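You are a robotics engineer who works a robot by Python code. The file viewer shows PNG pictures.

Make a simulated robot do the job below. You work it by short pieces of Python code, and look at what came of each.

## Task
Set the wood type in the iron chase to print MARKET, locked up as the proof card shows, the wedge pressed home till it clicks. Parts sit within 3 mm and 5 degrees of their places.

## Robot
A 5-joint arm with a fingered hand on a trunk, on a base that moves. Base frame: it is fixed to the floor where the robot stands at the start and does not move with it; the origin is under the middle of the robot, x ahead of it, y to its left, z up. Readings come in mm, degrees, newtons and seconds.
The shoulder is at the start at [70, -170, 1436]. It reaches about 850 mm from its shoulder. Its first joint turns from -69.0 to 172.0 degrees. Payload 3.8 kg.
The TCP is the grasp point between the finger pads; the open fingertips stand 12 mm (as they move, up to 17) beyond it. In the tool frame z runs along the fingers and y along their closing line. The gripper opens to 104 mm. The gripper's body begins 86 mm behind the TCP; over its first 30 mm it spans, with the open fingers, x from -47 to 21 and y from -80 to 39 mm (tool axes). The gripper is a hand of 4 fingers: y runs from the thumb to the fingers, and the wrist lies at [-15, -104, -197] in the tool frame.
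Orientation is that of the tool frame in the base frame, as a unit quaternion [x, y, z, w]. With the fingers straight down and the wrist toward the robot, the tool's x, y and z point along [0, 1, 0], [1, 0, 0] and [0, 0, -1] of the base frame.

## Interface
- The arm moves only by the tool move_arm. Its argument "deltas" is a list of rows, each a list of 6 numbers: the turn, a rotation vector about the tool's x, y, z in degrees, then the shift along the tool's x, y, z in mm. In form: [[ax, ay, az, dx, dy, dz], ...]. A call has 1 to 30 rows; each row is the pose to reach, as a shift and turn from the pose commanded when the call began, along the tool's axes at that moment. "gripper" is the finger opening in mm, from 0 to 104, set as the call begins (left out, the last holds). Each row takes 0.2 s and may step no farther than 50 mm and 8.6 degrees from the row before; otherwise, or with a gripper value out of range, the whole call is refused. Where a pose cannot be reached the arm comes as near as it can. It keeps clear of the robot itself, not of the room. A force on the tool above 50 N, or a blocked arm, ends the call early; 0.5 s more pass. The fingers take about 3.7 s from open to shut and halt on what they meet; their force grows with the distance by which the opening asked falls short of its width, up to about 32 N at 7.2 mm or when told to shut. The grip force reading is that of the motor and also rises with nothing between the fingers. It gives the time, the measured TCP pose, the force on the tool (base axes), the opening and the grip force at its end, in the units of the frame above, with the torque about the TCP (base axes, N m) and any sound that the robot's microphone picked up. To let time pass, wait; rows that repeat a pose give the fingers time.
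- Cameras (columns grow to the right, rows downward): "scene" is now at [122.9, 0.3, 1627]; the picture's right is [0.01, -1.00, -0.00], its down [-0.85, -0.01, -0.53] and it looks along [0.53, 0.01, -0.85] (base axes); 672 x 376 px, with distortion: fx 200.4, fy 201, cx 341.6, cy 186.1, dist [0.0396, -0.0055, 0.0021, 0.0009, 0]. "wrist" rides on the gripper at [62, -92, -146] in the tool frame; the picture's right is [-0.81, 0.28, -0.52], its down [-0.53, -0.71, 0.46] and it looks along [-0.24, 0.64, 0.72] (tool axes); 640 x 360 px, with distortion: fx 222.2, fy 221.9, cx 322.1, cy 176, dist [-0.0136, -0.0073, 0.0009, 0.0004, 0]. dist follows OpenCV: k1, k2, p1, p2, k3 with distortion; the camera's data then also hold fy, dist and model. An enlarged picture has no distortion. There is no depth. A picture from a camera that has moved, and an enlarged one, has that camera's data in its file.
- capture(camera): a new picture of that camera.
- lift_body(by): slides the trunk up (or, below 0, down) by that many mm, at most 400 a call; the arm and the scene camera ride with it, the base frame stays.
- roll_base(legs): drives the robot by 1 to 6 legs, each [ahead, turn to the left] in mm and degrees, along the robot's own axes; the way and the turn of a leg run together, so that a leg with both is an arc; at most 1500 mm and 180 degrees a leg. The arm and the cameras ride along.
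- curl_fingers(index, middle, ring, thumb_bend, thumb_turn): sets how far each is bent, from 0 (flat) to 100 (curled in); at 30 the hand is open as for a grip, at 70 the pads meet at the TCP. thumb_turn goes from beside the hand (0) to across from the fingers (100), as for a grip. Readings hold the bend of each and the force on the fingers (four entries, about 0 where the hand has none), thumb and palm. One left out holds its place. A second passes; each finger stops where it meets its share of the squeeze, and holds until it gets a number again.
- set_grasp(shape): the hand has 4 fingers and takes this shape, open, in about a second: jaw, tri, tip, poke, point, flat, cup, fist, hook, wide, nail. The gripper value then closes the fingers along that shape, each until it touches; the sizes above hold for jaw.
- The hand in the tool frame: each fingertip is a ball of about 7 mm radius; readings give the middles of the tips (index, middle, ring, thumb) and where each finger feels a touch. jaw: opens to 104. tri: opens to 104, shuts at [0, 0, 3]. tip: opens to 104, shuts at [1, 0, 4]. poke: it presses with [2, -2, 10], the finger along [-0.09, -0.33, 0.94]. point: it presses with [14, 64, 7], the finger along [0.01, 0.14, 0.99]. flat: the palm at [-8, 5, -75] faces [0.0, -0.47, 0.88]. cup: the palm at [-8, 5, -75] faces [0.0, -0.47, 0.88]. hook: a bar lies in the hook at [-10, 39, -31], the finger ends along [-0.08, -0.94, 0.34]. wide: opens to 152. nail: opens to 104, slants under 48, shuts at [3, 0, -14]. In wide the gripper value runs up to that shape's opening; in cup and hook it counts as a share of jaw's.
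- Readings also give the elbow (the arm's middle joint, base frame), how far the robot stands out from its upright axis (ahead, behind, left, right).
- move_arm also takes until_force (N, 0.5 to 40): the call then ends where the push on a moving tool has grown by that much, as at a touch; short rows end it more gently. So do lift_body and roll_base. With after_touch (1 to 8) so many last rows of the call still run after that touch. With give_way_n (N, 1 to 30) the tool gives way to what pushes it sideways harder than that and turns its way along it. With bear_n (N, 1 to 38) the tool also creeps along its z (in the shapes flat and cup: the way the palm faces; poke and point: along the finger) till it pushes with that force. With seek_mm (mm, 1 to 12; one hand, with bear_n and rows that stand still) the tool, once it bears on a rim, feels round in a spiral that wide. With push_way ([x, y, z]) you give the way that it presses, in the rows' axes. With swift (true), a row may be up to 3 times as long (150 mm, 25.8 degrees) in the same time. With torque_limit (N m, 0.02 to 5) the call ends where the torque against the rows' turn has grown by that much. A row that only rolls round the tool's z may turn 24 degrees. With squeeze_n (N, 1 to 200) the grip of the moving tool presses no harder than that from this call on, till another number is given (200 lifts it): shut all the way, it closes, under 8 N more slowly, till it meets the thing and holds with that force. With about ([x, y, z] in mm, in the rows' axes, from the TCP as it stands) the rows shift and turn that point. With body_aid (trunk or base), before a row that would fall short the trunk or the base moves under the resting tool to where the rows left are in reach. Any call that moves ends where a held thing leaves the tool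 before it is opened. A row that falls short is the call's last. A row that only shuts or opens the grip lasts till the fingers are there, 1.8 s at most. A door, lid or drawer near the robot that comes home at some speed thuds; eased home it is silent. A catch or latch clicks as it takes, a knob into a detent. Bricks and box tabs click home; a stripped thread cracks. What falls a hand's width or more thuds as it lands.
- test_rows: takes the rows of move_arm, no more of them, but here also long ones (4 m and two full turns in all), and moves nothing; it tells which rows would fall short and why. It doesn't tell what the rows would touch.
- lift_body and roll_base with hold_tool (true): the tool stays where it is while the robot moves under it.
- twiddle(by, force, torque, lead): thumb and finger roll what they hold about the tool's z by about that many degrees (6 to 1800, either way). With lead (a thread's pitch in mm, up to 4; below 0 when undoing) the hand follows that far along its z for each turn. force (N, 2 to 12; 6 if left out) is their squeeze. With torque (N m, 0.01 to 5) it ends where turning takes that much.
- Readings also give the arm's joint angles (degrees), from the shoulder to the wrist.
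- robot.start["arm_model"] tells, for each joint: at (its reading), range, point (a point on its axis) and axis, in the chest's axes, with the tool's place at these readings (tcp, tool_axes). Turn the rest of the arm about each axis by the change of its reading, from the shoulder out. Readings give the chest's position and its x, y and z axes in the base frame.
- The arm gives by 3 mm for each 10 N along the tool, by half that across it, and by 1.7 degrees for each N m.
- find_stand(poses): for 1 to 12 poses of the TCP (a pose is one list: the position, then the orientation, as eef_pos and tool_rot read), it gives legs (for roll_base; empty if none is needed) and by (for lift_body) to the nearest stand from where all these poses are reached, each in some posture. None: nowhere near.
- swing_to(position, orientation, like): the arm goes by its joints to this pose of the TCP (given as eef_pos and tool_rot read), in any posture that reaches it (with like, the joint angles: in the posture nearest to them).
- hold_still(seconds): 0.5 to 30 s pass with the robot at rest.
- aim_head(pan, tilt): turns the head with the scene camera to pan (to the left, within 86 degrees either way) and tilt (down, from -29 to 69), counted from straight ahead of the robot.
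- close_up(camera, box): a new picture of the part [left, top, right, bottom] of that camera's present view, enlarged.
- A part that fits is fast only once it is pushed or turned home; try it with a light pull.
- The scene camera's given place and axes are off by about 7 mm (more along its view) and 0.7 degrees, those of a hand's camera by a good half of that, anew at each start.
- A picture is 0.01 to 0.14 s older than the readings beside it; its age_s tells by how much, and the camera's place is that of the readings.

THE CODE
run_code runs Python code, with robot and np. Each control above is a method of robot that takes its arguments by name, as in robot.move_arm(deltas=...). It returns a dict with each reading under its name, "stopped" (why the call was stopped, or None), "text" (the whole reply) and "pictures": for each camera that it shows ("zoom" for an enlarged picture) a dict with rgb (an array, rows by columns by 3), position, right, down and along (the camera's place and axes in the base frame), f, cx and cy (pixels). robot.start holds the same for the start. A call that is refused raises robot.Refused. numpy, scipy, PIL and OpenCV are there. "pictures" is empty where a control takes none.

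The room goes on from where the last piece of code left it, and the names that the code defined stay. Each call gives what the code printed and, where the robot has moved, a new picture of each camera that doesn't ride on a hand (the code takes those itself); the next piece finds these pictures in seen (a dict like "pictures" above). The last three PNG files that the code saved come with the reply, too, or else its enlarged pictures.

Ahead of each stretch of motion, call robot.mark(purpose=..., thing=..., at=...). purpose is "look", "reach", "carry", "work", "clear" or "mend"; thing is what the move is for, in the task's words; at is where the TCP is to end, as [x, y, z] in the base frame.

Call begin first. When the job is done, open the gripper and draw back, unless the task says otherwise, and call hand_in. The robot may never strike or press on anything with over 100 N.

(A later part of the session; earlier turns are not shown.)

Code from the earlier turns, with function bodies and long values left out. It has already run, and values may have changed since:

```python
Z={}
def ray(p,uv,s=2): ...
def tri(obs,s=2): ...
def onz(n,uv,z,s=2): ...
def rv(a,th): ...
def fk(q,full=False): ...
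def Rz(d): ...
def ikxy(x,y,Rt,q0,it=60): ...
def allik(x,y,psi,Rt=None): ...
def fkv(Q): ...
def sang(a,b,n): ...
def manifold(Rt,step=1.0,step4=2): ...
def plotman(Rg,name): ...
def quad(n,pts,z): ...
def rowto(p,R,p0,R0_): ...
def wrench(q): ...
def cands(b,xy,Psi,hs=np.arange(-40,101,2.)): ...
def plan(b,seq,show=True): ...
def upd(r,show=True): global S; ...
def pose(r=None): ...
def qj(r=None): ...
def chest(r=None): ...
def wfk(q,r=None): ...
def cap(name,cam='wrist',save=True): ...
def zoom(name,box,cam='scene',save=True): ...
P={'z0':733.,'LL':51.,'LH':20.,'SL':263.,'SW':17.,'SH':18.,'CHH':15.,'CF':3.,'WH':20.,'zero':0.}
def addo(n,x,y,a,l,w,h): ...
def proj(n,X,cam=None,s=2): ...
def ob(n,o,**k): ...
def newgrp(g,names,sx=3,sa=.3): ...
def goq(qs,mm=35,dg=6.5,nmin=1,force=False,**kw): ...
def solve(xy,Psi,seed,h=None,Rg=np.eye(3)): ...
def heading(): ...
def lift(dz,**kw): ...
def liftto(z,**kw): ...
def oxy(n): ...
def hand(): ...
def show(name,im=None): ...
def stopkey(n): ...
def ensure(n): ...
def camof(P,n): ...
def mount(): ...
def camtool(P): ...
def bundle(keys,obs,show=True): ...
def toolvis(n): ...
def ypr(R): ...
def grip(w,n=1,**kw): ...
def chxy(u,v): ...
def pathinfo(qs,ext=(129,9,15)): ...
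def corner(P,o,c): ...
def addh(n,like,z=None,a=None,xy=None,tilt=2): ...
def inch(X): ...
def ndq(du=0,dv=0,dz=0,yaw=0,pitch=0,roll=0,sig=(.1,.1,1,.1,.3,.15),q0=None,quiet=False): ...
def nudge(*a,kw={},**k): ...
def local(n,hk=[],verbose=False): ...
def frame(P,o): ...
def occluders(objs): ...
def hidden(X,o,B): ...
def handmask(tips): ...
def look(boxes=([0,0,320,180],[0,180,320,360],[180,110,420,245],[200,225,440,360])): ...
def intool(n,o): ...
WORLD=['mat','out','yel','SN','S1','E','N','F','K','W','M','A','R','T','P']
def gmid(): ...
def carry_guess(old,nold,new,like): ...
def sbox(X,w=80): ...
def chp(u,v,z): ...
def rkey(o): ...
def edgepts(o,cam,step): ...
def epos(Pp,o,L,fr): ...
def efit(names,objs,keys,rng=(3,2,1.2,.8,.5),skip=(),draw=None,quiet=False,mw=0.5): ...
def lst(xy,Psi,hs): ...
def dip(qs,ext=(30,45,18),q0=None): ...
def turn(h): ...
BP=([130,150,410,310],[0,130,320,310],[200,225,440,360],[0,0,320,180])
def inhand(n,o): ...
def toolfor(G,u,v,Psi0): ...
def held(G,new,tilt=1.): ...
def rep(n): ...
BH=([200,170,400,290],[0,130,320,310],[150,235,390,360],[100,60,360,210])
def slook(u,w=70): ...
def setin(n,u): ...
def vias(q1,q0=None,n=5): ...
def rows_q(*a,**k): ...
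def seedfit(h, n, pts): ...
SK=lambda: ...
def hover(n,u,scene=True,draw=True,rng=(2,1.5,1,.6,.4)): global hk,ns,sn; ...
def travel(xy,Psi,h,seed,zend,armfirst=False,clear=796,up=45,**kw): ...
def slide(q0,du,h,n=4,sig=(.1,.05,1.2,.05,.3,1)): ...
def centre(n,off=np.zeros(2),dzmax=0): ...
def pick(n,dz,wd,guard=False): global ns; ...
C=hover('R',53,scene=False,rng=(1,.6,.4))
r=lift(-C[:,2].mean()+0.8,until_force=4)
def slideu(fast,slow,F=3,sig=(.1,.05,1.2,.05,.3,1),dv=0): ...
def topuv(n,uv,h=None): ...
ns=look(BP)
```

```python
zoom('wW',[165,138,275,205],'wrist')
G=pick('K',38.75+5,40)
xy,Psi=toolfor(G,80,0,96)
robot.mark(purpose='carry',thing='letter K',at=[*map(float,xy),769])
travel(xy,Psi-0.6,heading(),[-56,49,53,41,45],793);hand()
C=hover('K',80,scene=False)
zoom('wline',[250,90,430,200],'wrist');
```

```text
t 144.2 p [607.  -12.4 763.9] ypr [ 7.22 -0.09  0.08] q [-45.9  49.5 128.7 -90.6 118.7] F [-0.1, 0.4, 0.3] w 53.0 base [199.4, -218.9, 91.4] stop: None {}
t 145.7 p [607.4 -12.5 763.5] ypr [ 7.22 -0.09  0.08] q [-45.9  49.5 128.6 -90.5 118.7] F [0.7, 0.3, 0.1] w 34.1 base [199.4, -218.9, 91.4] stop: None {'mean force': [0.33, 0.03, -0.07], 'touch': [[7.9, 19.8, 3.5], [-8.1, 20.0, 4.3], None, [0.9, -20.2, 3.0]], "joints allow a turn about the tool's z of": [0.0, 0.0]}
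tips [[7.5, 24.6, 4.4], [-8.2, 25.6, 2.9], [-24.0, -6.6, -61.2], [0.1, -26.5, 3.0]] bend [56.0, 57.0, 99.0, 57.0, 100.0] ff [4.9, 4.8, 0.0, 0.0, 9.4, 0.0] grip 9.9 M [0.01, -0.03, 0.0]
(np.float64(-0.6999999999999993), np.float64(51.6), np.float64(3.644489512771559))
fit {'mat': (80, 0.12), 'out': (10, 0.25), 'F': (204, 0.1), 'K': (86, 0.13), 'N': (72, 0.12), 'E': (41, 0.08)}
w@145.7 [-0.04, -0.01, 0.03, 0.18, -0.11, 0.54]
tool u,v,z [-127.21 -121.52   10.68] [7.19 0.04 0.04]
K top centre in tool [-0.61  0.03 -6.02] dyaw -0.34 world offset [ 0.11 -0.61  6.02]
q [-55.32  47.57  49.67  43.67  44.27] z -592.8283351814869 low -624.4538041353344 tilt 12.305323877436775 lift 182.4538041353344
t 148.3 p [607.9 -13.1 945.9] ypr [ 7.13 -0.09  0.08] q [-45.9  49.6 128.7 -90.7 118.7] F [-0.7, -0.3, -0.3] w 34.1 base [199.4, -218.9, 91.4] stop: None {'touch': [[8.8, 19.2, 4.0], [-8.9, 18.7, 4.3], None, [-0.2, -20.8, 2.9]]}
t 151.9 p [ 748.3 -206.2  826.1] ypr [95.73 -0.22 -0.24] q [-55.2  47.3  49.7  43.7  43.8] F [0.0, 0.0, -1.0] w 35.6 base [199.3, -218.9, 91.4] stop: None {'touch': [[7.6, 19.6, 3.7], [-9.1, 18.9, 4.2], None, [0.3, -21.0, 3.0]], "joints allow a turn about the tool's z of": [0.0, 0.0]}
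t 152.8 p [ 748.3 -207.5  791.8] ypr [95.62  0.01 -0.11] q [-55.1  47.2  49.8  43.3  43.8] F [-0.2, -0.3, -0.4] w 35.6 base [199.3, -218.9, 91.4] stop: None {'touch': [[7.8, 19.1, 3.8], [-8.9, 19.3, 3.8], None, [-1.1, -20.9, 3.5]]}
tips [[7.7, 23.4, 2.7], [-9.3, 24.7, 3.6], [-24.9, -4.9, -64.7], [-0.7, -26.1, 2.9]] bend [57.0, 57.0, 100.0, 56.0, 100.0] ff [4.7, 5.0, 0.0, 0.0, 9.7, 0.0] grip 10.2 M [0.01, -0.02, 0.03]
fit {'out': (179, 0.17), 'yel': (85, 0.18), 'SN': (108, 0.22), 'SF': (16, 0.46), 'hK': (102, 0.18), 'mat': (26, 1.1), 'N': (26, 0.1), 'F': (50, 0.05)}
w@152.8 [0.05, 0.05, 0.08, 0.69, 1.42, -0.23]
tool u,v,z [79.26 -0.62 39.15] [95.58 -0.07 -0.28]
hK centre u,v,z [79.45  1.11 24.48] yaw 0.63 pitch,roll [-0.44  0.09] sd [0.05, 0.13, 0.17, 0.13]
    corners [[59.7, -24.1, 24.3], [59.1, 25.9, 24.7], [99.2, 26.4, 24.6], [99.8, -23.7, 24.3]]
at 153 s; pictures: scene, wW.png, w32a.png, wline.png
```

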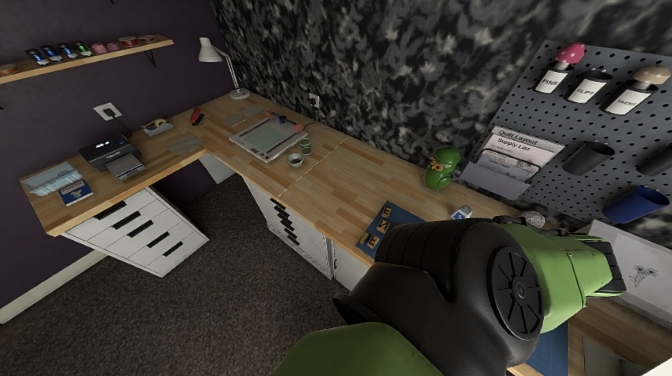

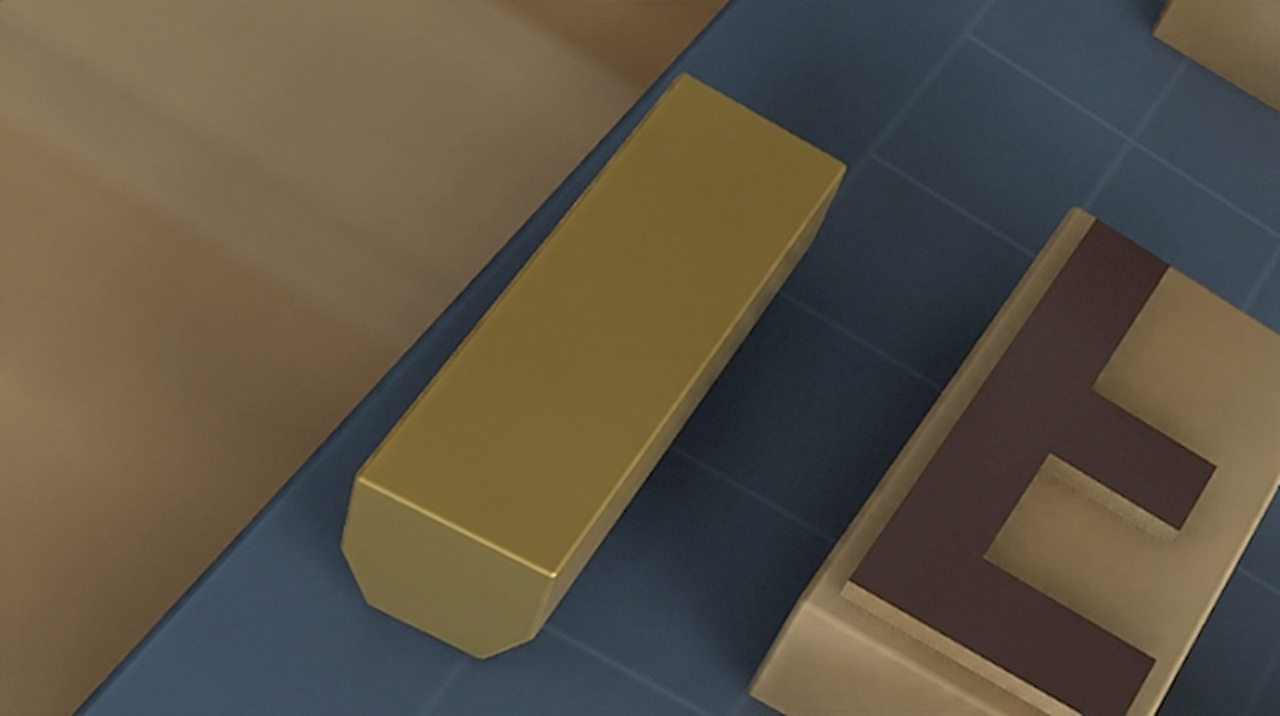

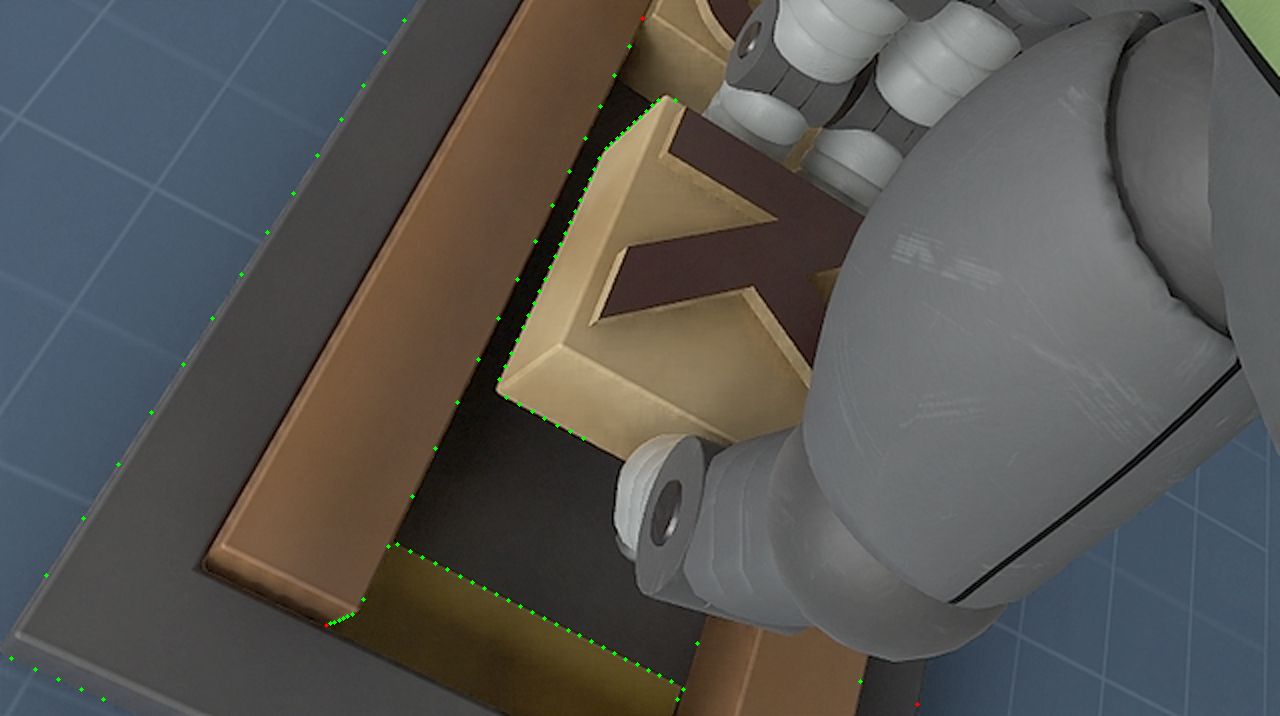

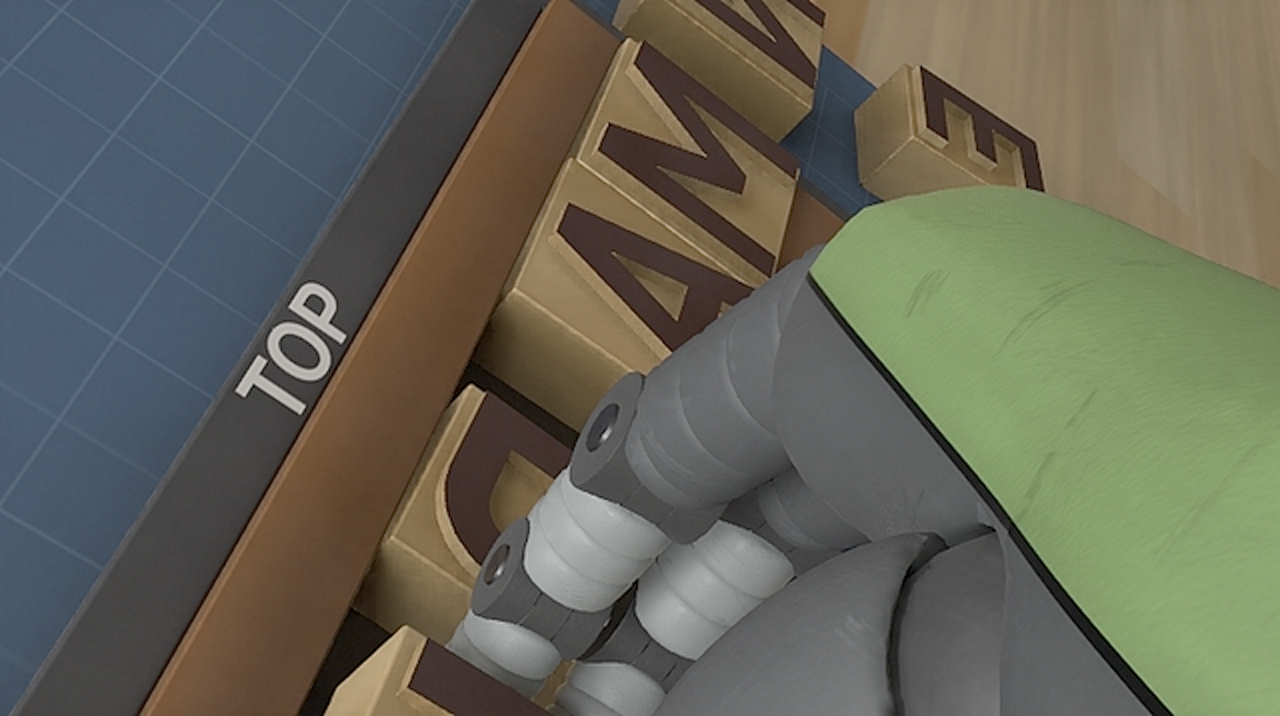

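```python
print([topuv('wline',uv).round(1) for uv in((627,38),(799,169),(571,157),(515,288),(471,383),(385,538))])
G=inhand(ns[0],'hK')
nudge(0,-1.0,0,-0.6,0.2,0,sig=(.5,.05,1,.05,.2,.3))
C=hover('K',80,scene=False,rng=(1,.6,.4))
assert C[:,1].max()<25.6 and C[:,1].min()>-25.65
r=lift(-C[:,2].mean()+0.8,until_force=4);hand()
```

```text
[array([-126.8,  -25.4,   20.7]), array([-128.8,   24.1,   20.7]), array([-77.7, -25.3,  20.7]), array([-34.8, -24.3,  20.7]), array([ -8. , -24.1,  20.7]), array([ 30.2, -26. ,  20.7])]
nudge u,v,z,yaw,pitch,roll [ 0.01 -1.   -0.71 -0.6   0.33 -0.05] dq [ 0.04 -0.12  0.08 -0.21  0.56]
t 153.1 p [ 746.2 -207.   791.5] ypr [95.04  0.23  0.01] q [-55.4  47.3  50.3  42.8  44.4] F [-0.2, 0.6, 0.3] w 35.6 base [199.3, -218.9, 91.4] stop: None {'touch': [[8.2, 19.1, 4.0], [-9.4, 18.8, 4.0], None, [-0.4, -21.0, 2.8]], "joints allow a turn about the tool's z of": [0.0, 0.0]}
fit {'out': (181, 0.16), 'yel': (85, 0.13), 'SN': (108, 0.19), 'SF': (16, 0.23), 'hK': (102, 0.16), 'mat': (26, 0.91), 'N': (27, 0.06), 'F': (51, 0.17)}
w@153.1 [-0.01, 0.01, 0.0, 1.75, 1.52, -0.02]
tool u,v,z [79.48 -1.99 40.  ] [95.16  0.19  0.13]
hK centre u,v,z [79.74 -0.35 25.34] yaw 0.22 pitch,roll [-0.13 -0.13] sd [0.05, 0.13, 0.17, 0.13]
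    corners [[59.8, -25.5, 25.2], [59.6, 24.6, 25.4], [99.7, 24.8, 25.4], [99.9, -25.3, 25.3]]
t 155.1 p [ 747.4 -206.6  768.2] ypr [95.04  0.11  0.01] q [-55.3  47.3  50.2  42.7  44.4] F [1.0, 0.0, 1.0] w 35.3 base [199.3, -218.9, 91.4] stop: None {'touch': [[7.8, 19.7, 3.7], [-8.4, 18.5, 3.5], None, [-1.5, -20.5, 2.8]]}
tips [[7.7, 23.4, 2.7], [-9.3, 24.7, 3.6], [-24.9, -4.9, -64.7], [-0.7, -26.1, 2.9]] bend [57.0, 57.0, 100.0, 56.0, 100.0] ff [4.5, 5.3, 0.0, 0.0, 9.5, 0.0] grip 10.0 M [0.08, 0.02, 0.0]
at 155 s; pictures: scene, w33a.png
```

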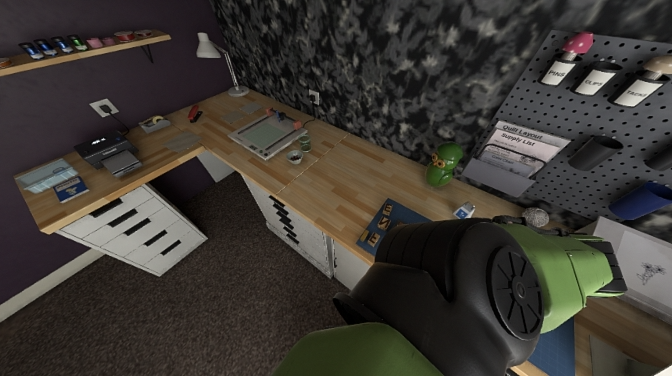

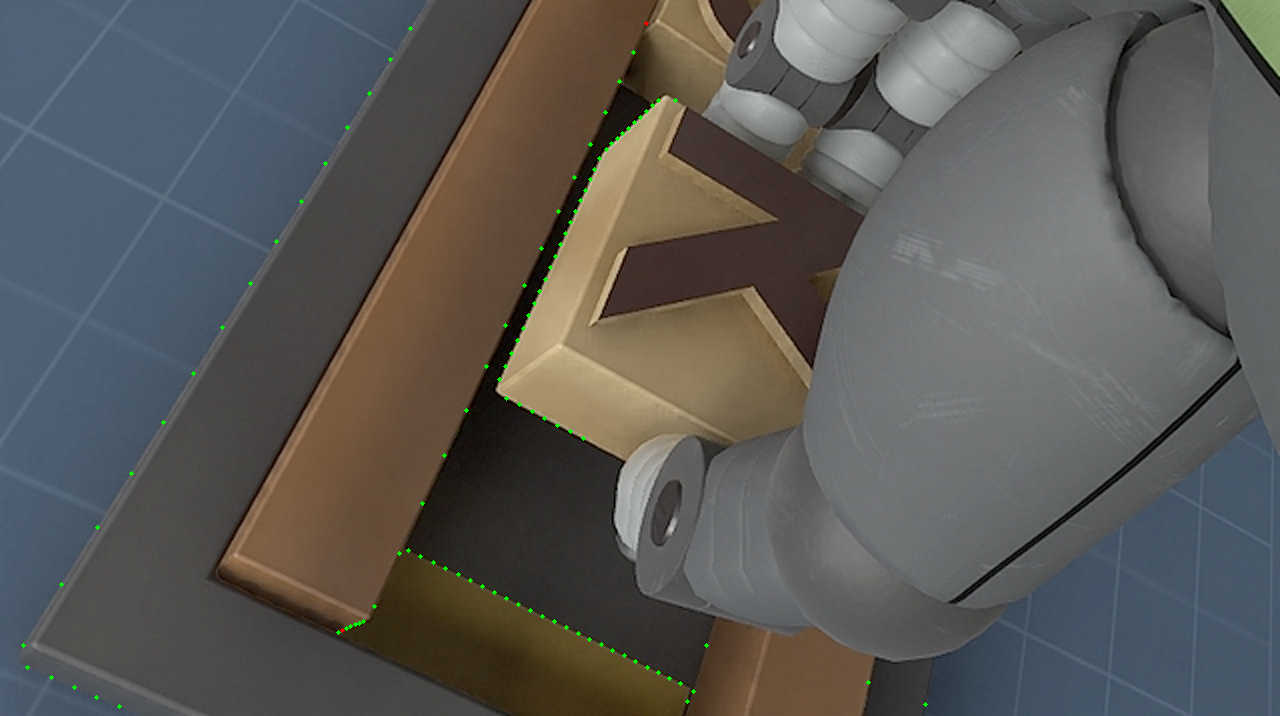

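```python
slideu(26,0,F=5,dv=0.4)
robot.mark(purpose='clear',thing='letter K',at=[745,-181,830])
grip(44);print(gmid());setin('R',-13);setin('K',54)
ns=look(([230,90,430,210],)+BH[1:]);efit(ns,WORLD,[],skip=SK(),rng=(3,2,1,.6));show(ns[0])
print('E');lst(oxy('E'),P['E.a'],np.arange(56,100,4.))
for h in (46,50,54,58,62):
    q,z=solve(chxy(94,0),5.85,[-23,39,100,-55,73],h);print(h,q,round(z),slide(q,-37,h,sig=(.1,.05,.6,.05,.5,1)))
```

```text
nudge u,v,z,yaw,pitch,roll [-26.     0.4   -0.13   0.     0.04   0.04] dq [ 0.12  1.53  4.12 -4.15  1.56]
t 156.6 p [ 744.2 -179.9  767.2] ypr [95.04  0.23  0.01] q [-55.2  48.9  54.4  38.5  45.9] F [1.7, -0.6, -1.1] w 35.1 base [199.3, -218.9, 91.4] stop: None {'touch': [[8.8, 19.3, 3.7], [-9.3, 18.6, 3.7], None, [-1.1, -20.6, 3.7]], "joints allow a turn about the tool's z of": [0.0, 0.0]}
tips [[7.7, 23.4, 2.7], [-9.3, 24.7, 3.6], [-24.9, -4.9, -64.7], [-0.7, -26.1, 2.9]] bend [57.0, 57.0, 100.0, 56.0, 100.0] ff [4.5, 5.1, 0.1, 0.0, 9.9, 0.0] grip 9.7 M [-0.04, -0.02, 0.0]
moved [-26.89  -0.46  -1.  ]
t 157.7 p [ 743.9 -179.8  767.2] ypr [95.04  0.11  0.12] q [-55.2  48.8  54.4  38.5  46. ] F [-0.3, -0.9, 0.2] w 43.5 base [199.3, -218.9, 91.4] stop: None {'mean force': [0.25, 0.05, 0.4], "joints allow a turn about the tool's z of": [0.0, 0.0]}
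tips [[8.0, 28.6, 3.6], [-8.7, 27.9, 4.0], [-24.9, -4.9, -64.7], [-0.9, -29.5, 3.3]] bend [53.0, 54.0, 100.0, 53.0, 100.0] ff [0.1, 0.1, 0.0, 0.1, 0.1, 0.0] grip 0.0 M [0.01, -0.03, -0.04]
(np.float64(-0.625), np.float64(57.75), np.float64(-2.400214460856649))
fit {'mat': (19, 1.36), 'out': (143, 0.19), 'SN': (134, 0.56), 'E': (26, 0.07), 'N': (33, 0.05), 'yel': (85, 0.2), 'SF': (21, 0.19), 'F': (30, 0.06)}
w@157.7 [0.08, -0.0, 0.01, 1.62, 2.12, 0.78]
tool u,v,z [53.23 -1.58 14.74] [95.06  0.14  0.06]
E
   [  64.   13.   26.   87.  -73.   45. -463.   42.] w [ 0.16 -0.25  0.12] [0.46 0.72 0.41] 117
   [  68.    9.   28.   79.  -64.   51. -518.   51.] w [ 0.16 -0.21  0.14] [0.38 0.78 0.38] 115
   [  72.    6.   30.   72.  -56.   56. -559.   53.] w [ 0.16 -0.18  0.16] [0.31 0.84 0.34] 110
   [  76.    4.   32.   65.  -49.   60. -591.   55.] w [ 0.17 -0.15  0.17] [0.24 0.88 0.3 ] 102
   [  80.    2.   33.   58.  -43.   65. -617.   56.] w [ 0.17 -0.12  0.18] [0.17 0.91 0.26] 92
   [  84.    1.   34.   52.  -38.   69. -639.   50.] w [ 0.16 -0.09  0.18] [0.1  0.93 0.23] 81
46 [-16.4   31.37  98.21 -56.39  56.11] -555 [array([-18.5 ,   0.  ,   0.04,   0.  ,   0.5 ,   1.2 ]), array([-37.  ,   0.  ,   0.07,   0.  ,   0.99,   2.52])]
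50 [-20.84  35.25  97.86 -54.42  63.72] -561 [array([-18.5 ,   0.  ,   0.04,   0.  ,   0.48,   0.86]), array([-37.  ,   0.  ,   0.07,   0.  ,   0.98,   1.9 ])]
54 [-25.96  39.56  98.46 -53.18  72.15] -561 [array([-18.5 ,   0.  ,   0.03,   0.  ,   0.4 ,   0.48]), array([-37.  ,   0.  ,   0.06,   0.  ,   0.85,   1.18])]
58 [-32.1   44.68 100.09 -52.59  81.89] -556 [array([-18.5 ,   0.  ,   0.01,   0.  ,   0.19,   0.11]), array([-37.  ,   0.  ,   0.04,   0.  ,   0.51,   0.42])]
62 [-40.17  51.74 103.2  -52.72  94.35] -542 [array([-18.5 ,  -0.  ,  -0.02,  -0.  ,  -0.22,   0.03]), array([-37.  ,  -0.  ,  -0.02,  -0.  ,  -0.22,  -0.04])]
at 158 s; pictures: scene, w34a.png
```

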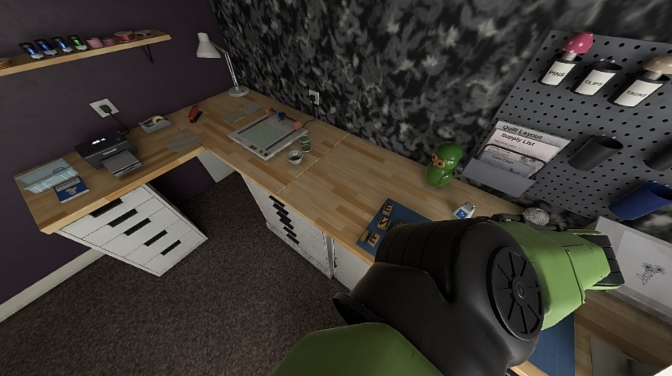

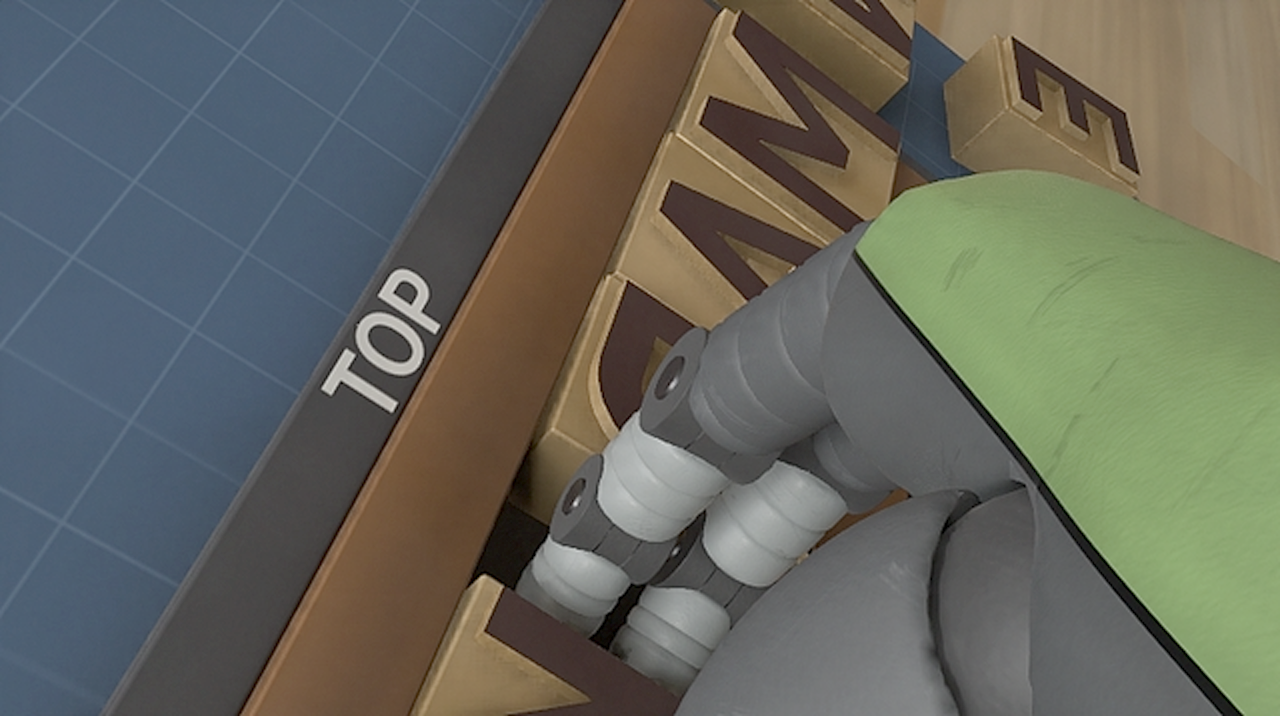

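```python
print([topuv(ns[0],uv).round(1) for uv in((724,8),(670,132),(610,274),(549,426),(484,574))])
gE=oxy('E')+Rz(19)[:2,0]*1
robot.mark(purpose='reach',thing='letter E',at=[*map(float,gE),769])
travel(gE,P['E.a'],73,[6,30,72,-56,56],808,gripper=60);hand()
ns=look(BP);efit(ns,WORLD,[],draw=ns[:1],rng=(4,3,2,1,.6),skip=SK());intool(ns[0],'E');
```

```text
[array([-126.8,  -25.6,   20.7]), array([-77.2, -25.6,  20.7]), array([-32.8, -25.4,  20.7]), array([  4.4, -24.7,  20.7]), array([ 34.2, -24.9,  20.7])]
q [  5.79  30.39  69.64 -53.91  56.78] z -568.2721193918629 low -639.9221153691226 tilt 7.2444390152138345 lift 72.5221153691225
t 159.2 p [ 744.6 -180.4  838.2] ypr [95.04  0.1   0.35] q [-55.2  48.9  54.4  38.7  46.3] F [-0.1, 0.2, 0.3] w 43.9 base [199.3, -218.9, 91.4] stop: None {}
t 160.9 p [ 728.6 -357.7  841. ] ypr [76.22  0.17  0.44] q [-55.3  49.   54.3  38.9  46.4] F [0.4, 0.4, -0.5] w 44.2 base [197.6, -221.0, 72.9] stop: None {}
t 163.8 p [795.2  87.1 870.3] ypr [18.96  0.16  0.03] q [  6.   30.3  70.7 -55.1  56.3] F [-0.3, 0.1, 0.3] w 59.0 base [197.6, -221.0, 72.9] stop: None {"joints allow a turn about the tool's z of": [0.0, 0.0]}
t 165.1 p [796.6  87.8 808.9] ypr [18.96  0.19 -0.13] q [  6.2  30.2  70.4 -55.   56.2] F [0.3, -0.2, -0.2] w 59.0 base [197.6, -221.0, 72.9] stop: None {}
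tips [[8.0, 37.2, 4.1], [-9.1, 36.4, 3.4], [-24.6, -6.8, -54.8], [0.9, -38.1, 2.9]] bend [47.0, 47.0, 95.0, 49.0, 100.0] ff [0.0, 0.0, 0.1, 0.0, 0.1, 0.0] grip 0.0 M [-0.02, 0.02, -0.01]
fit {'mat': (61, 0.2), 'out': (56, 0.21), 'E': (146, 0.15), 'N': (144, 0.16), 'SF': (8, 1.52)}
w@165.1 [-0.01, -0.01, -0.05, 0.43, 0.5, -0.12]
tool u,v,z [-208.08   75.62   55.8 ] [19.    0.04 -0.21]
E top centre in tool [-1.5   0.25 39.11] dyaw -0.02 world offset [  0.75  -1.48 -39.1 ]
at 165 s; pictures: scene, w35a.png
```

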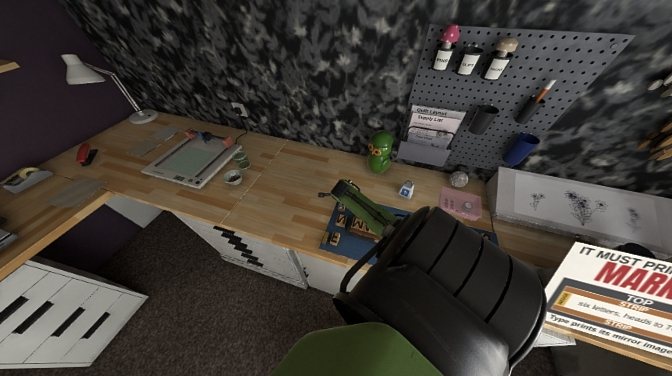

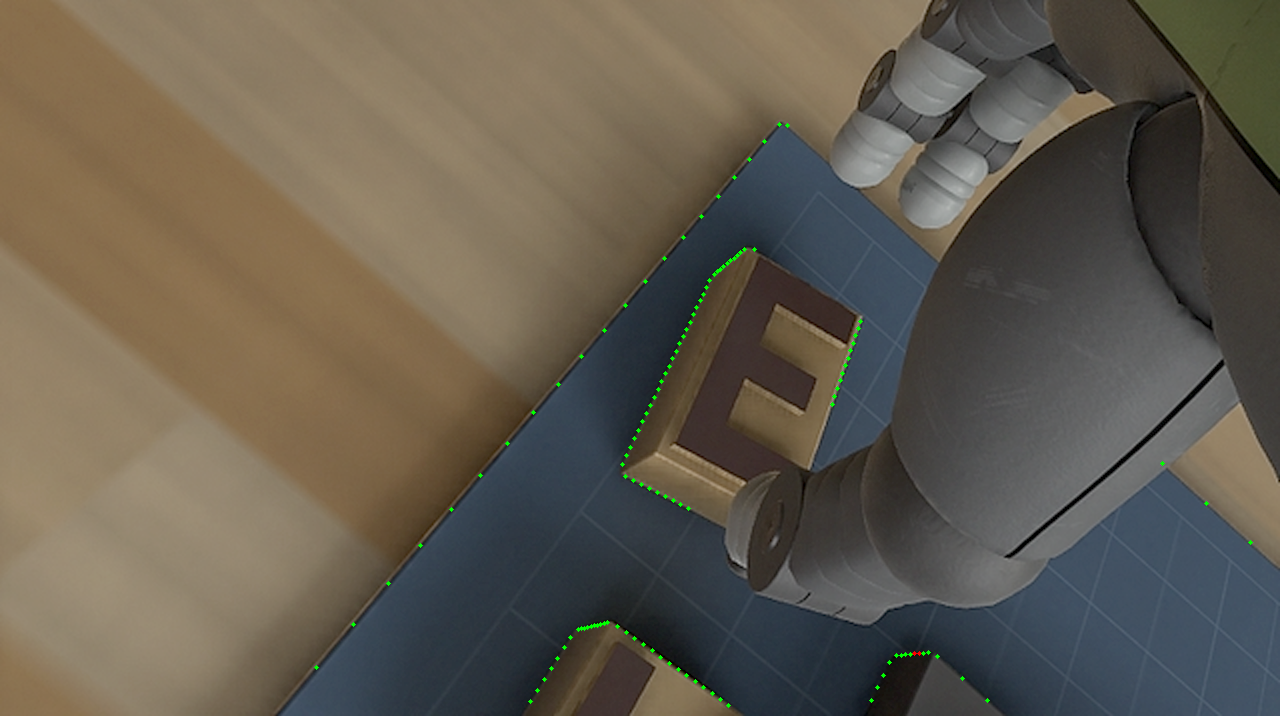

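```python
G=pick('E',39.1+0.6,50,guard=True)
xy,Psi=toolfor(G,95,0,6)
robot.mark(purpose='carry',thing='letter E',at=[*map(float,xy),785])
travel(xy,Psi,60,[-36,48,101,-52,88],797,up=45);hand();print(gmid())
C=hover('E',95,scene=False)
```

```text
t 168.0 p [796.7  86.5 769.8] ypr [18.96  0.19 -0.13] q [  6.1  30.2  70.4 -54.9  56.2] F [0.2, 0.9, 0.0] w 59.0 base [197.6, -221.0, 72.9] stop: None {}
t 169.5 p [795.8  87.5 768.5] ypr [18.96  0.25 -0.04] q [  6.2  30.2  70.1 -54.7  56.2] F [0.2, -0.5, 2.0] w 45.1 base [197.6, -221.0, 72.9] stop: None {'mean force': [0.0, -0.13, 0.43], 'touch': [[9.1, 25.3, 4.3], [-9.2, 24.6, 3.8], None, [0.6, -24.4, 2.3]], "joints allow a turn about the tool's z of": [0.0, 0.0]}
tips [[9.1, 30.0, 4.7], [-9.4, 30.1, 3.7], [-25.5, -7.0, -61.2], [0.0, -30.3, 2.8]] bend [52.0, 53.0, 99.0, 52.0, 100.0] ff [5.5, 4.7, 0.0, 0.1, 9.7, 0.1] grip 10.3 M [0.02, -0.02, -0.02]
(np.float64(-0.125), np.float64(60.35), np.float64(0.3097038999588432))
fit {'mat': (56, 0.11), 'out': (51, 0.17), 'E': (72, 0.11), 'N': (120, 0.23), 'SF': (7, 1.28)}
w@169.5 [0.0, 0.0, -0.05, -0.08, -0.37, 0.12]
tool u,v,z [-207.69   75.74   15.44] [18.91  0.15 -0.19]
E top centre in tool [-1.23 -0.1  -1.25] dyaw 0.03 world offset [ 0.31 -1.19  1.26]
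q [-35.5   47.57 101.19 -52.56  87.3 ] z -551.3470904000295 low -584.4302813076526 tilt 1.8055216819673483 lift 46.53028130765256
t 170.7 p [796.7  87.7 814.2] ypr [18.96  0.25 -0.04] q [  6.1  30.2  70.5 -55.   56.2] F [0.3, -0.2, -0.7] w 45.1 base [197.6, -221.0, 72.9] stop: None {'touch': [[8.9, 25.1, 4.6], [-8.7, 25.4, 4.2], None, [0.1, -25.3, 2.7]]}
t 172.2 p [848.3 -47.8 815.6] ypr [ 6.49  0.01 -0.16] q [  6.1  30.2  70.4 -55.   56.2] F [0.4, 0.0, -1.0] w 45.1 base [202.5, -221.1, 60.5] stop: None {'touch': [[9.3, 25.7, 5.1], [-9.2, 25.8, 4.5], None, [-0.4, -25.3, 2.9]]}
t 173.9 p [ 748.1 -221.8  830.5] ypr [ 5.68 -0.01  0.16] q [-37.2  48.8 102.4 -52.8  89.5] F [0.4, 0.0, 0.4] w 44.5 base [202.6, -221.1, 60.5] stop: None {'touch': [[9.6, 24.9, 5.0], [-9.0, 24.5, 3.5], None, [0.6, -25.4, 2.6]], "joints allow a turn about the tool's z of": [40.0, -20.0]}
t 174.9 p [ 748.4 -223.9  798.3] ypr [5.68 0.08 0.08] q [-37.1  48.8 102.2 -52.7  89.4] F [0.5, -0.1, -0.6] w 44.5 base [202.5, -221.1, 60.5] stop: None {'touch': [[9.0, 24.6, 4.0], [-8.7, 25.0, 4.0], None, [-0.3, -24.9, 2.2]]}
tips [[9.1, 30.0, 4.7], [-9.4, 30.1, 3.7], [-25.8, -4.2, -66.2], [-1.2, -30.5, 2.5]] bend [53.0, 52.0, 100.0, 54.0, 100.0] ff [4.8, 4.5, 0.0, 0.0, 9.3, 0.0] grip 10.1 M [0.04, 0.0, 0.0]
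(np.float64(-0.22499999999999964), np.float64(60.55), np.float64(0.3097038999588432))
fit {'out': (122, 0.14), 'SN': (68, 0.33), 'SF': (60, 0.15), 'hE': (81, 0.14), 'mat': (10, 0.65)}
w@174.9 [-0.04, -0.05, 0.04, 0.19, -0.47, -0.26]
tool u,v,z [96.29 -2.71 44.68] [5.76 0.05 0.04]
hE centre u,v,z [97.54 -3.05 25.2 ] yaw 0.69 pitch,roll [0.07 0.28] sd [0.14, 0.09, 0.2, 0.13]
    corners [[81.2, 21.8, 25.3], [113.3, 22.2, 25.1], [113.9, -27.9, 25.2], [81.8, -28.3, 25.3]]
at 175 s; pictures: scene, w37a.png
```

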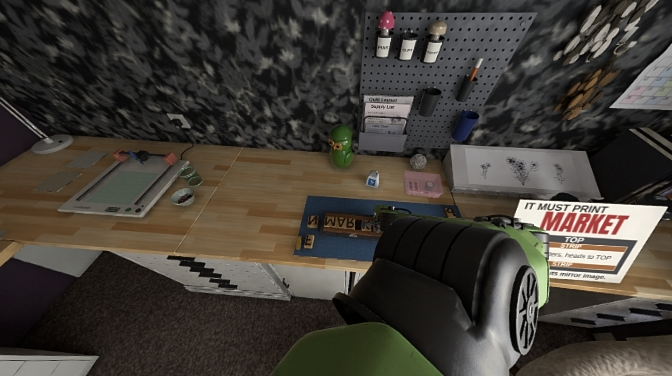

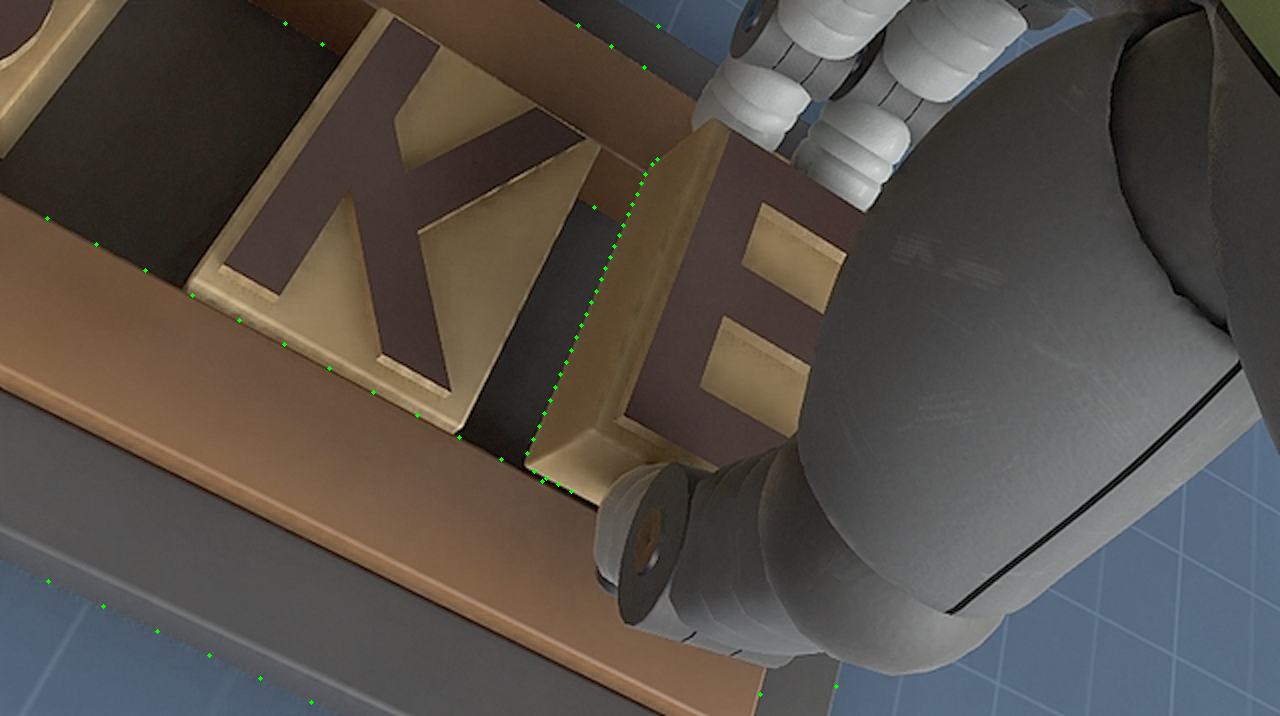

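```python
G=inhand(ns[0],'hE');print([topuv(ns[0],uv).round(1) for uv in((186,282),(463,424),(601,147),(383,8))])
nudge(-3,3.0,0,-0.55,0,0,sig=(.5,.05,1,.05,.3,.3))
C=hover('E',95,scene=False,rng=(1,.6,.4))
assert C[:,1].max()<25.6 and C[:,1].min()>-25.65
r=lift(-(inch(toolvis(ns[0])[0])[2]-32.6),until_force=4);hand()
```

```text
[array([ 33.9, -25.9,  20.7]), array([ 73.5, -25.2,  20.7]), array([74.4, 23.3, 20.7]), array([35.2, 24.1, 20.7])]
nudge u,v,z,yaw,pitch,roll [-3.    3.   -0.11 -0.55 -0.22  0.01] dq [ 1.03 -0.55 -0.36 -0.64 -0.48]
t 175.6 p [ 750.3 -220.3  797.2] ypr [ 5.11 -0.16 -0.01] q [-36.1  48.2 101.7 -53.1  88.9] F [0.2, 0.2, -0.3] w 44.5 base [202.5, -221.1, 60.5] stop: None {'touch': [[9.2, 25.4, 4.1], [-8.8, 25.2, 3.5], None, [-0.1, -25.3, 3.3]], "joints allow a turn about the tool's z of": [40.0, -20.0]}
fit {'out': (119, 0.15), 'SN': (69, 0.33), 'SF': (62, 0.17), 'hE': (81, 0.12), 'mat': (10, 0.9)}
w@175.6 [-0.01, -0.05, -0.03, -0.2, -1.3, 0.44]
tool u,v,z [93.4   0.45 44.01] [ 5.23 -0.07 -0.01]
hE centre u,v,z [94.66  0.13 24.52] yaw 0.14 pitch,roll [0.04 0.23] sd [0.14, 0.09, 0.2, 0.13]
    corners [[78.6, 25.1, 24.6], [110.6, 25.2, 24.4], [110.8, -24.9, 24.5], [78.7, -24.9, 24.6]]
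t 176.8 p [ 750.8 -219.9  785.8] ypr [ 5.11 -0.16 -0.01] q [-36.1  48.3 101.7 -53.1  88.9] F [0.1, -0.3, -0.7] w 44.3 base [202.5, -221.1, 60.5] stop: None {'touch': [[9.1, 25.5, 3.6], [-8.9, 24.9, 4.5], None, [0.3, -24.6, 3.0]]}
tips [[9.1, 30.0, 4.7], [-9.4, 30.1, 3.7], [-25.8, -4.2, -66.2], [-0.5, -30.6, 2.7]] bend [53.0, 53.0, 100.0, 54.0, 100.0] ff [4.9, 4.3, 0.1, 0.0, 9.4, 0.0] grip 10.2 M [-0.01, 0.0, -0.01]
at 177 s; pictures: scene, w38a.png
```

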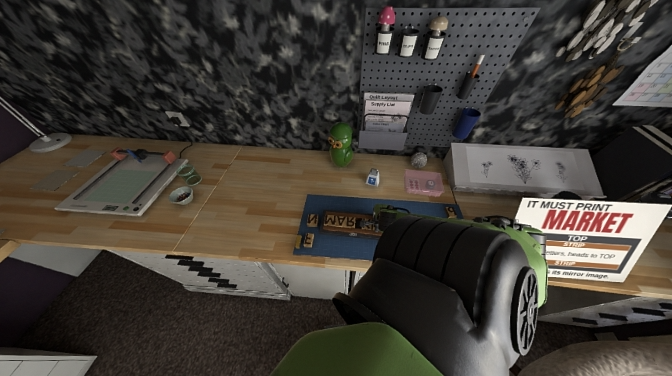

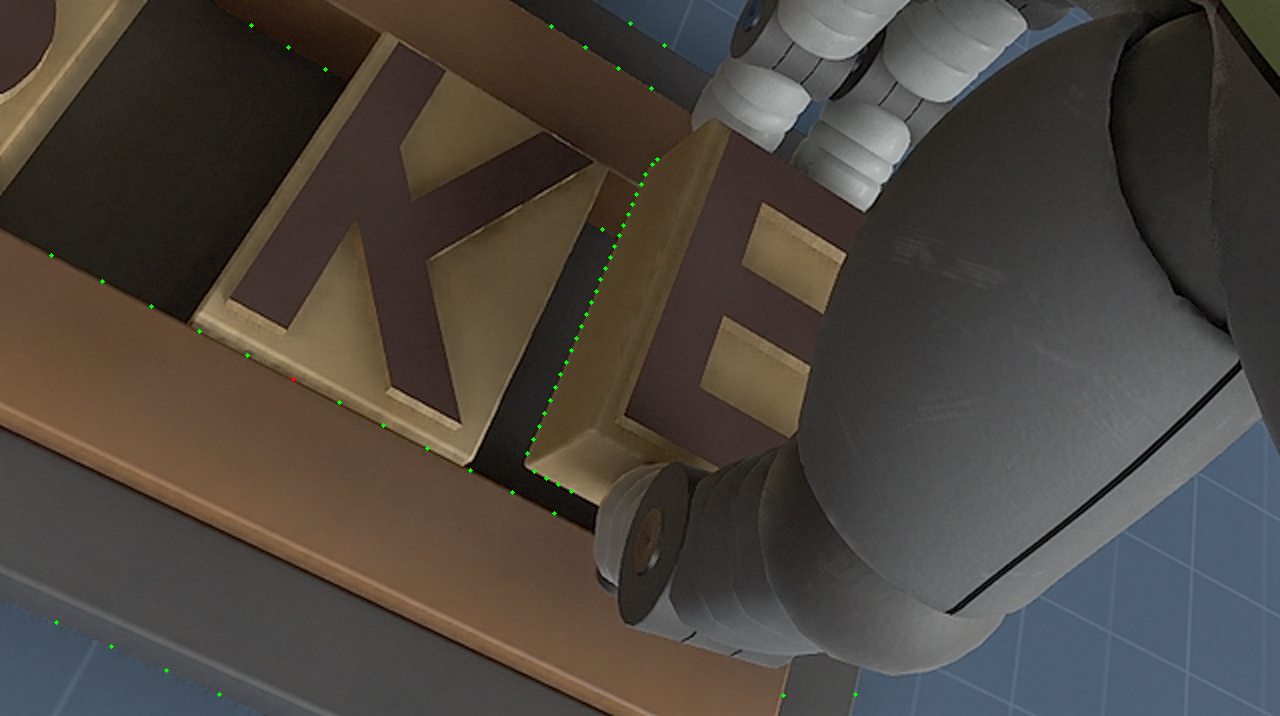

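```python
slideu(30.5,6,F=3.5,sig=(.1,.05,.4,.05,.5,1))
ns=look(BH);efit(ns,WORLD,[],skip=SK(),rng=(3,2,1,.6));show(ns[0]);show(ns[1])
```

```text
nudge u,v,z,yaw,pitch,roll [-36.5    0.     0.01   0.     0.17   0.28] dq [ 6.49 -5.17  0.18 -4.51 -6.78]
t 179.9 p [ 747.9 -183.7  785.5] ypr [5.27 0.08 0.08] q [-29.5  43.  101.9 -58.   81.8] F [0.2, -1.0, 0.0] w 44.3 base [202.5, -221.1, 60.5] stop: None {'touch': [[9.7, 24.4, 4.3], [-10.1, 25.4, 3.9], None, [0.3, -25.7, 2.6]], "joints allow a turn about the tool's z of": [0.0, 0.0]}
tips [[9.1, 30.0, 4.7], [-10.0, 30.6, 3.1], [-25.8, -4.2, -66.2], [-0.5, -30.6, 2.7]] bend [53.0, 53.0, 100.0, 53.0, 100.0] ff [4.5, 5.1, 0.1, 0.0, 9.6, 0.0] grip 10.3 M [-0.04, -0.02, 0.04]
moved [-36.31   0.8   -0.3 ]
fit {'out': (147, 0.2), 'yel': (6, 0.1), 'SN': (73, 0.2), 'SF': (48, 0.73), 'mat': (9, 0.75)}
w@179.9 [-0.02, -0.06, -0.01, -0.2, -0.84, 0.35]
tool u,v,z [57.09  0.37 33.39] [5.33 0.14 0.08]
at 180 s; pictures: scene, w39a.png, w39b.png
```

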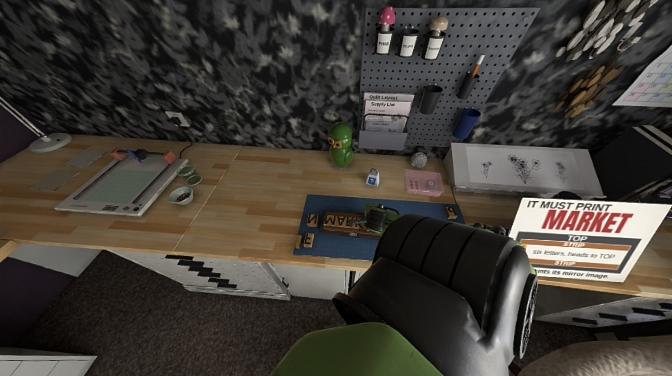

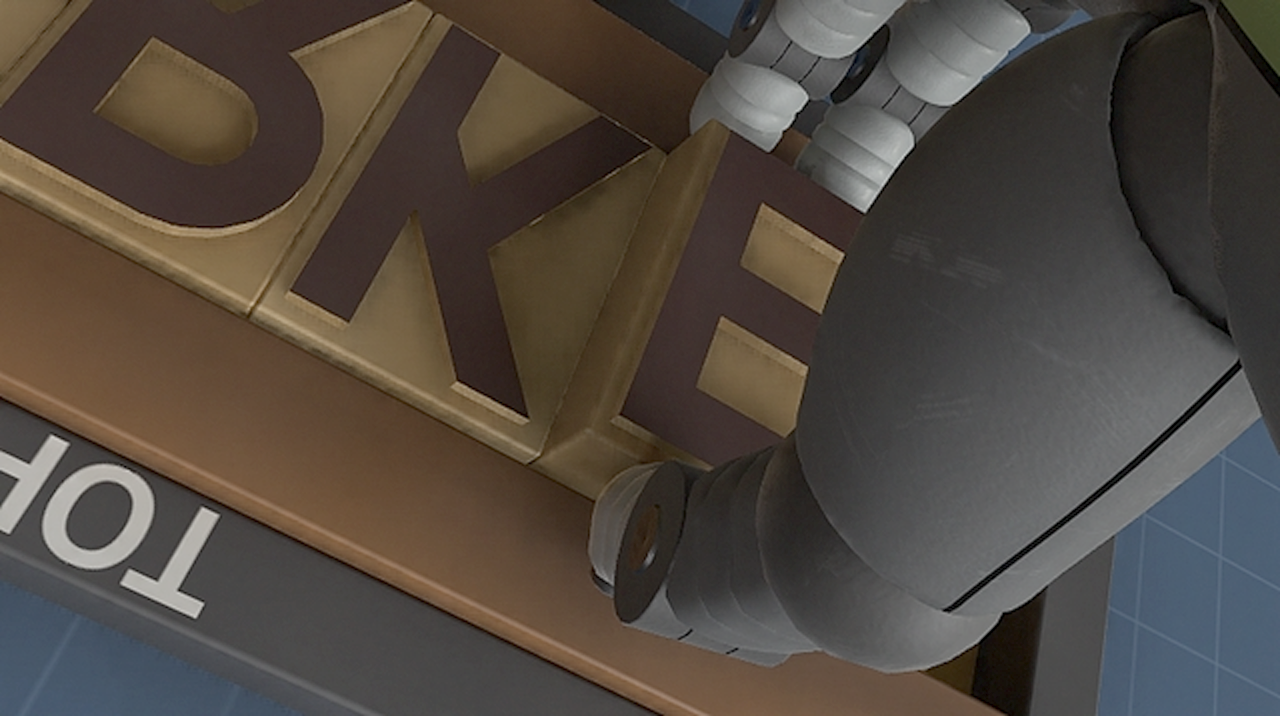

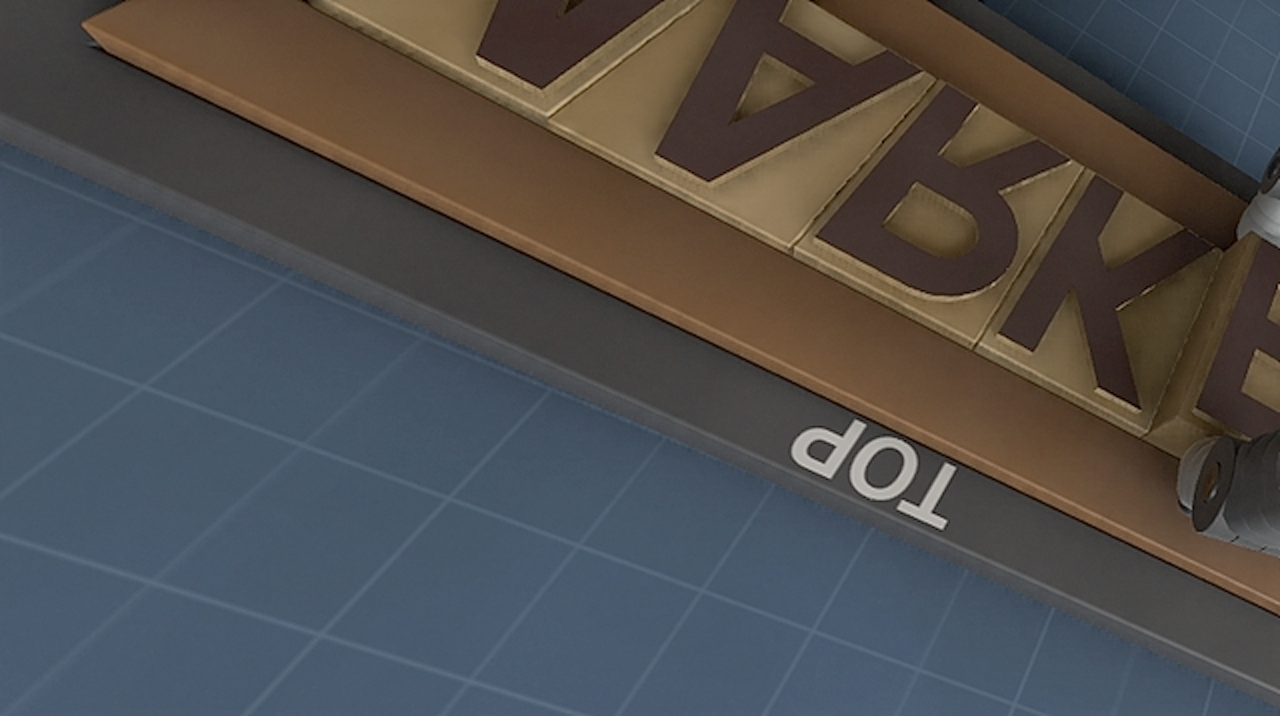

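```python
print([topuv(ns[1],uv).round(1) for uv in((553,113),(795,244),(978,341),(1148,427),(930,80),(1084,168),(1224,251))],topuv(ns[1],(81,25),18))
print([topuv(ns[0],uv).round(1) for uv in((253,307),(433,13),(543,450),(665,155))])
zoom('wl',[20,70,200,180],'wrist');zoom('sl',sbox(chp(-70,0,20),70));
```

```text
[array([-79. , -24.2,  20.7]), array([-35.1, -24.7,  20.7]), array([  2.7, -24.8,  20.7]), array([ 42. , -24.1,  20.7]), array([-36.5,  22.4,  20.7]), array([ 2.4, 23.8, 20.7]), array([42.4, 24.4, 20.7])] [-128.34  -43.98   18.  ]
[array([  2.7, -25.4,  20.7]), array([ 2.4, 23.8, 20.7]), array([ 42.5, -24.3,  20.7]), array([42.3, 23.8, 20.7])]
at 180 s; pictures: wl.png, sl.png
```

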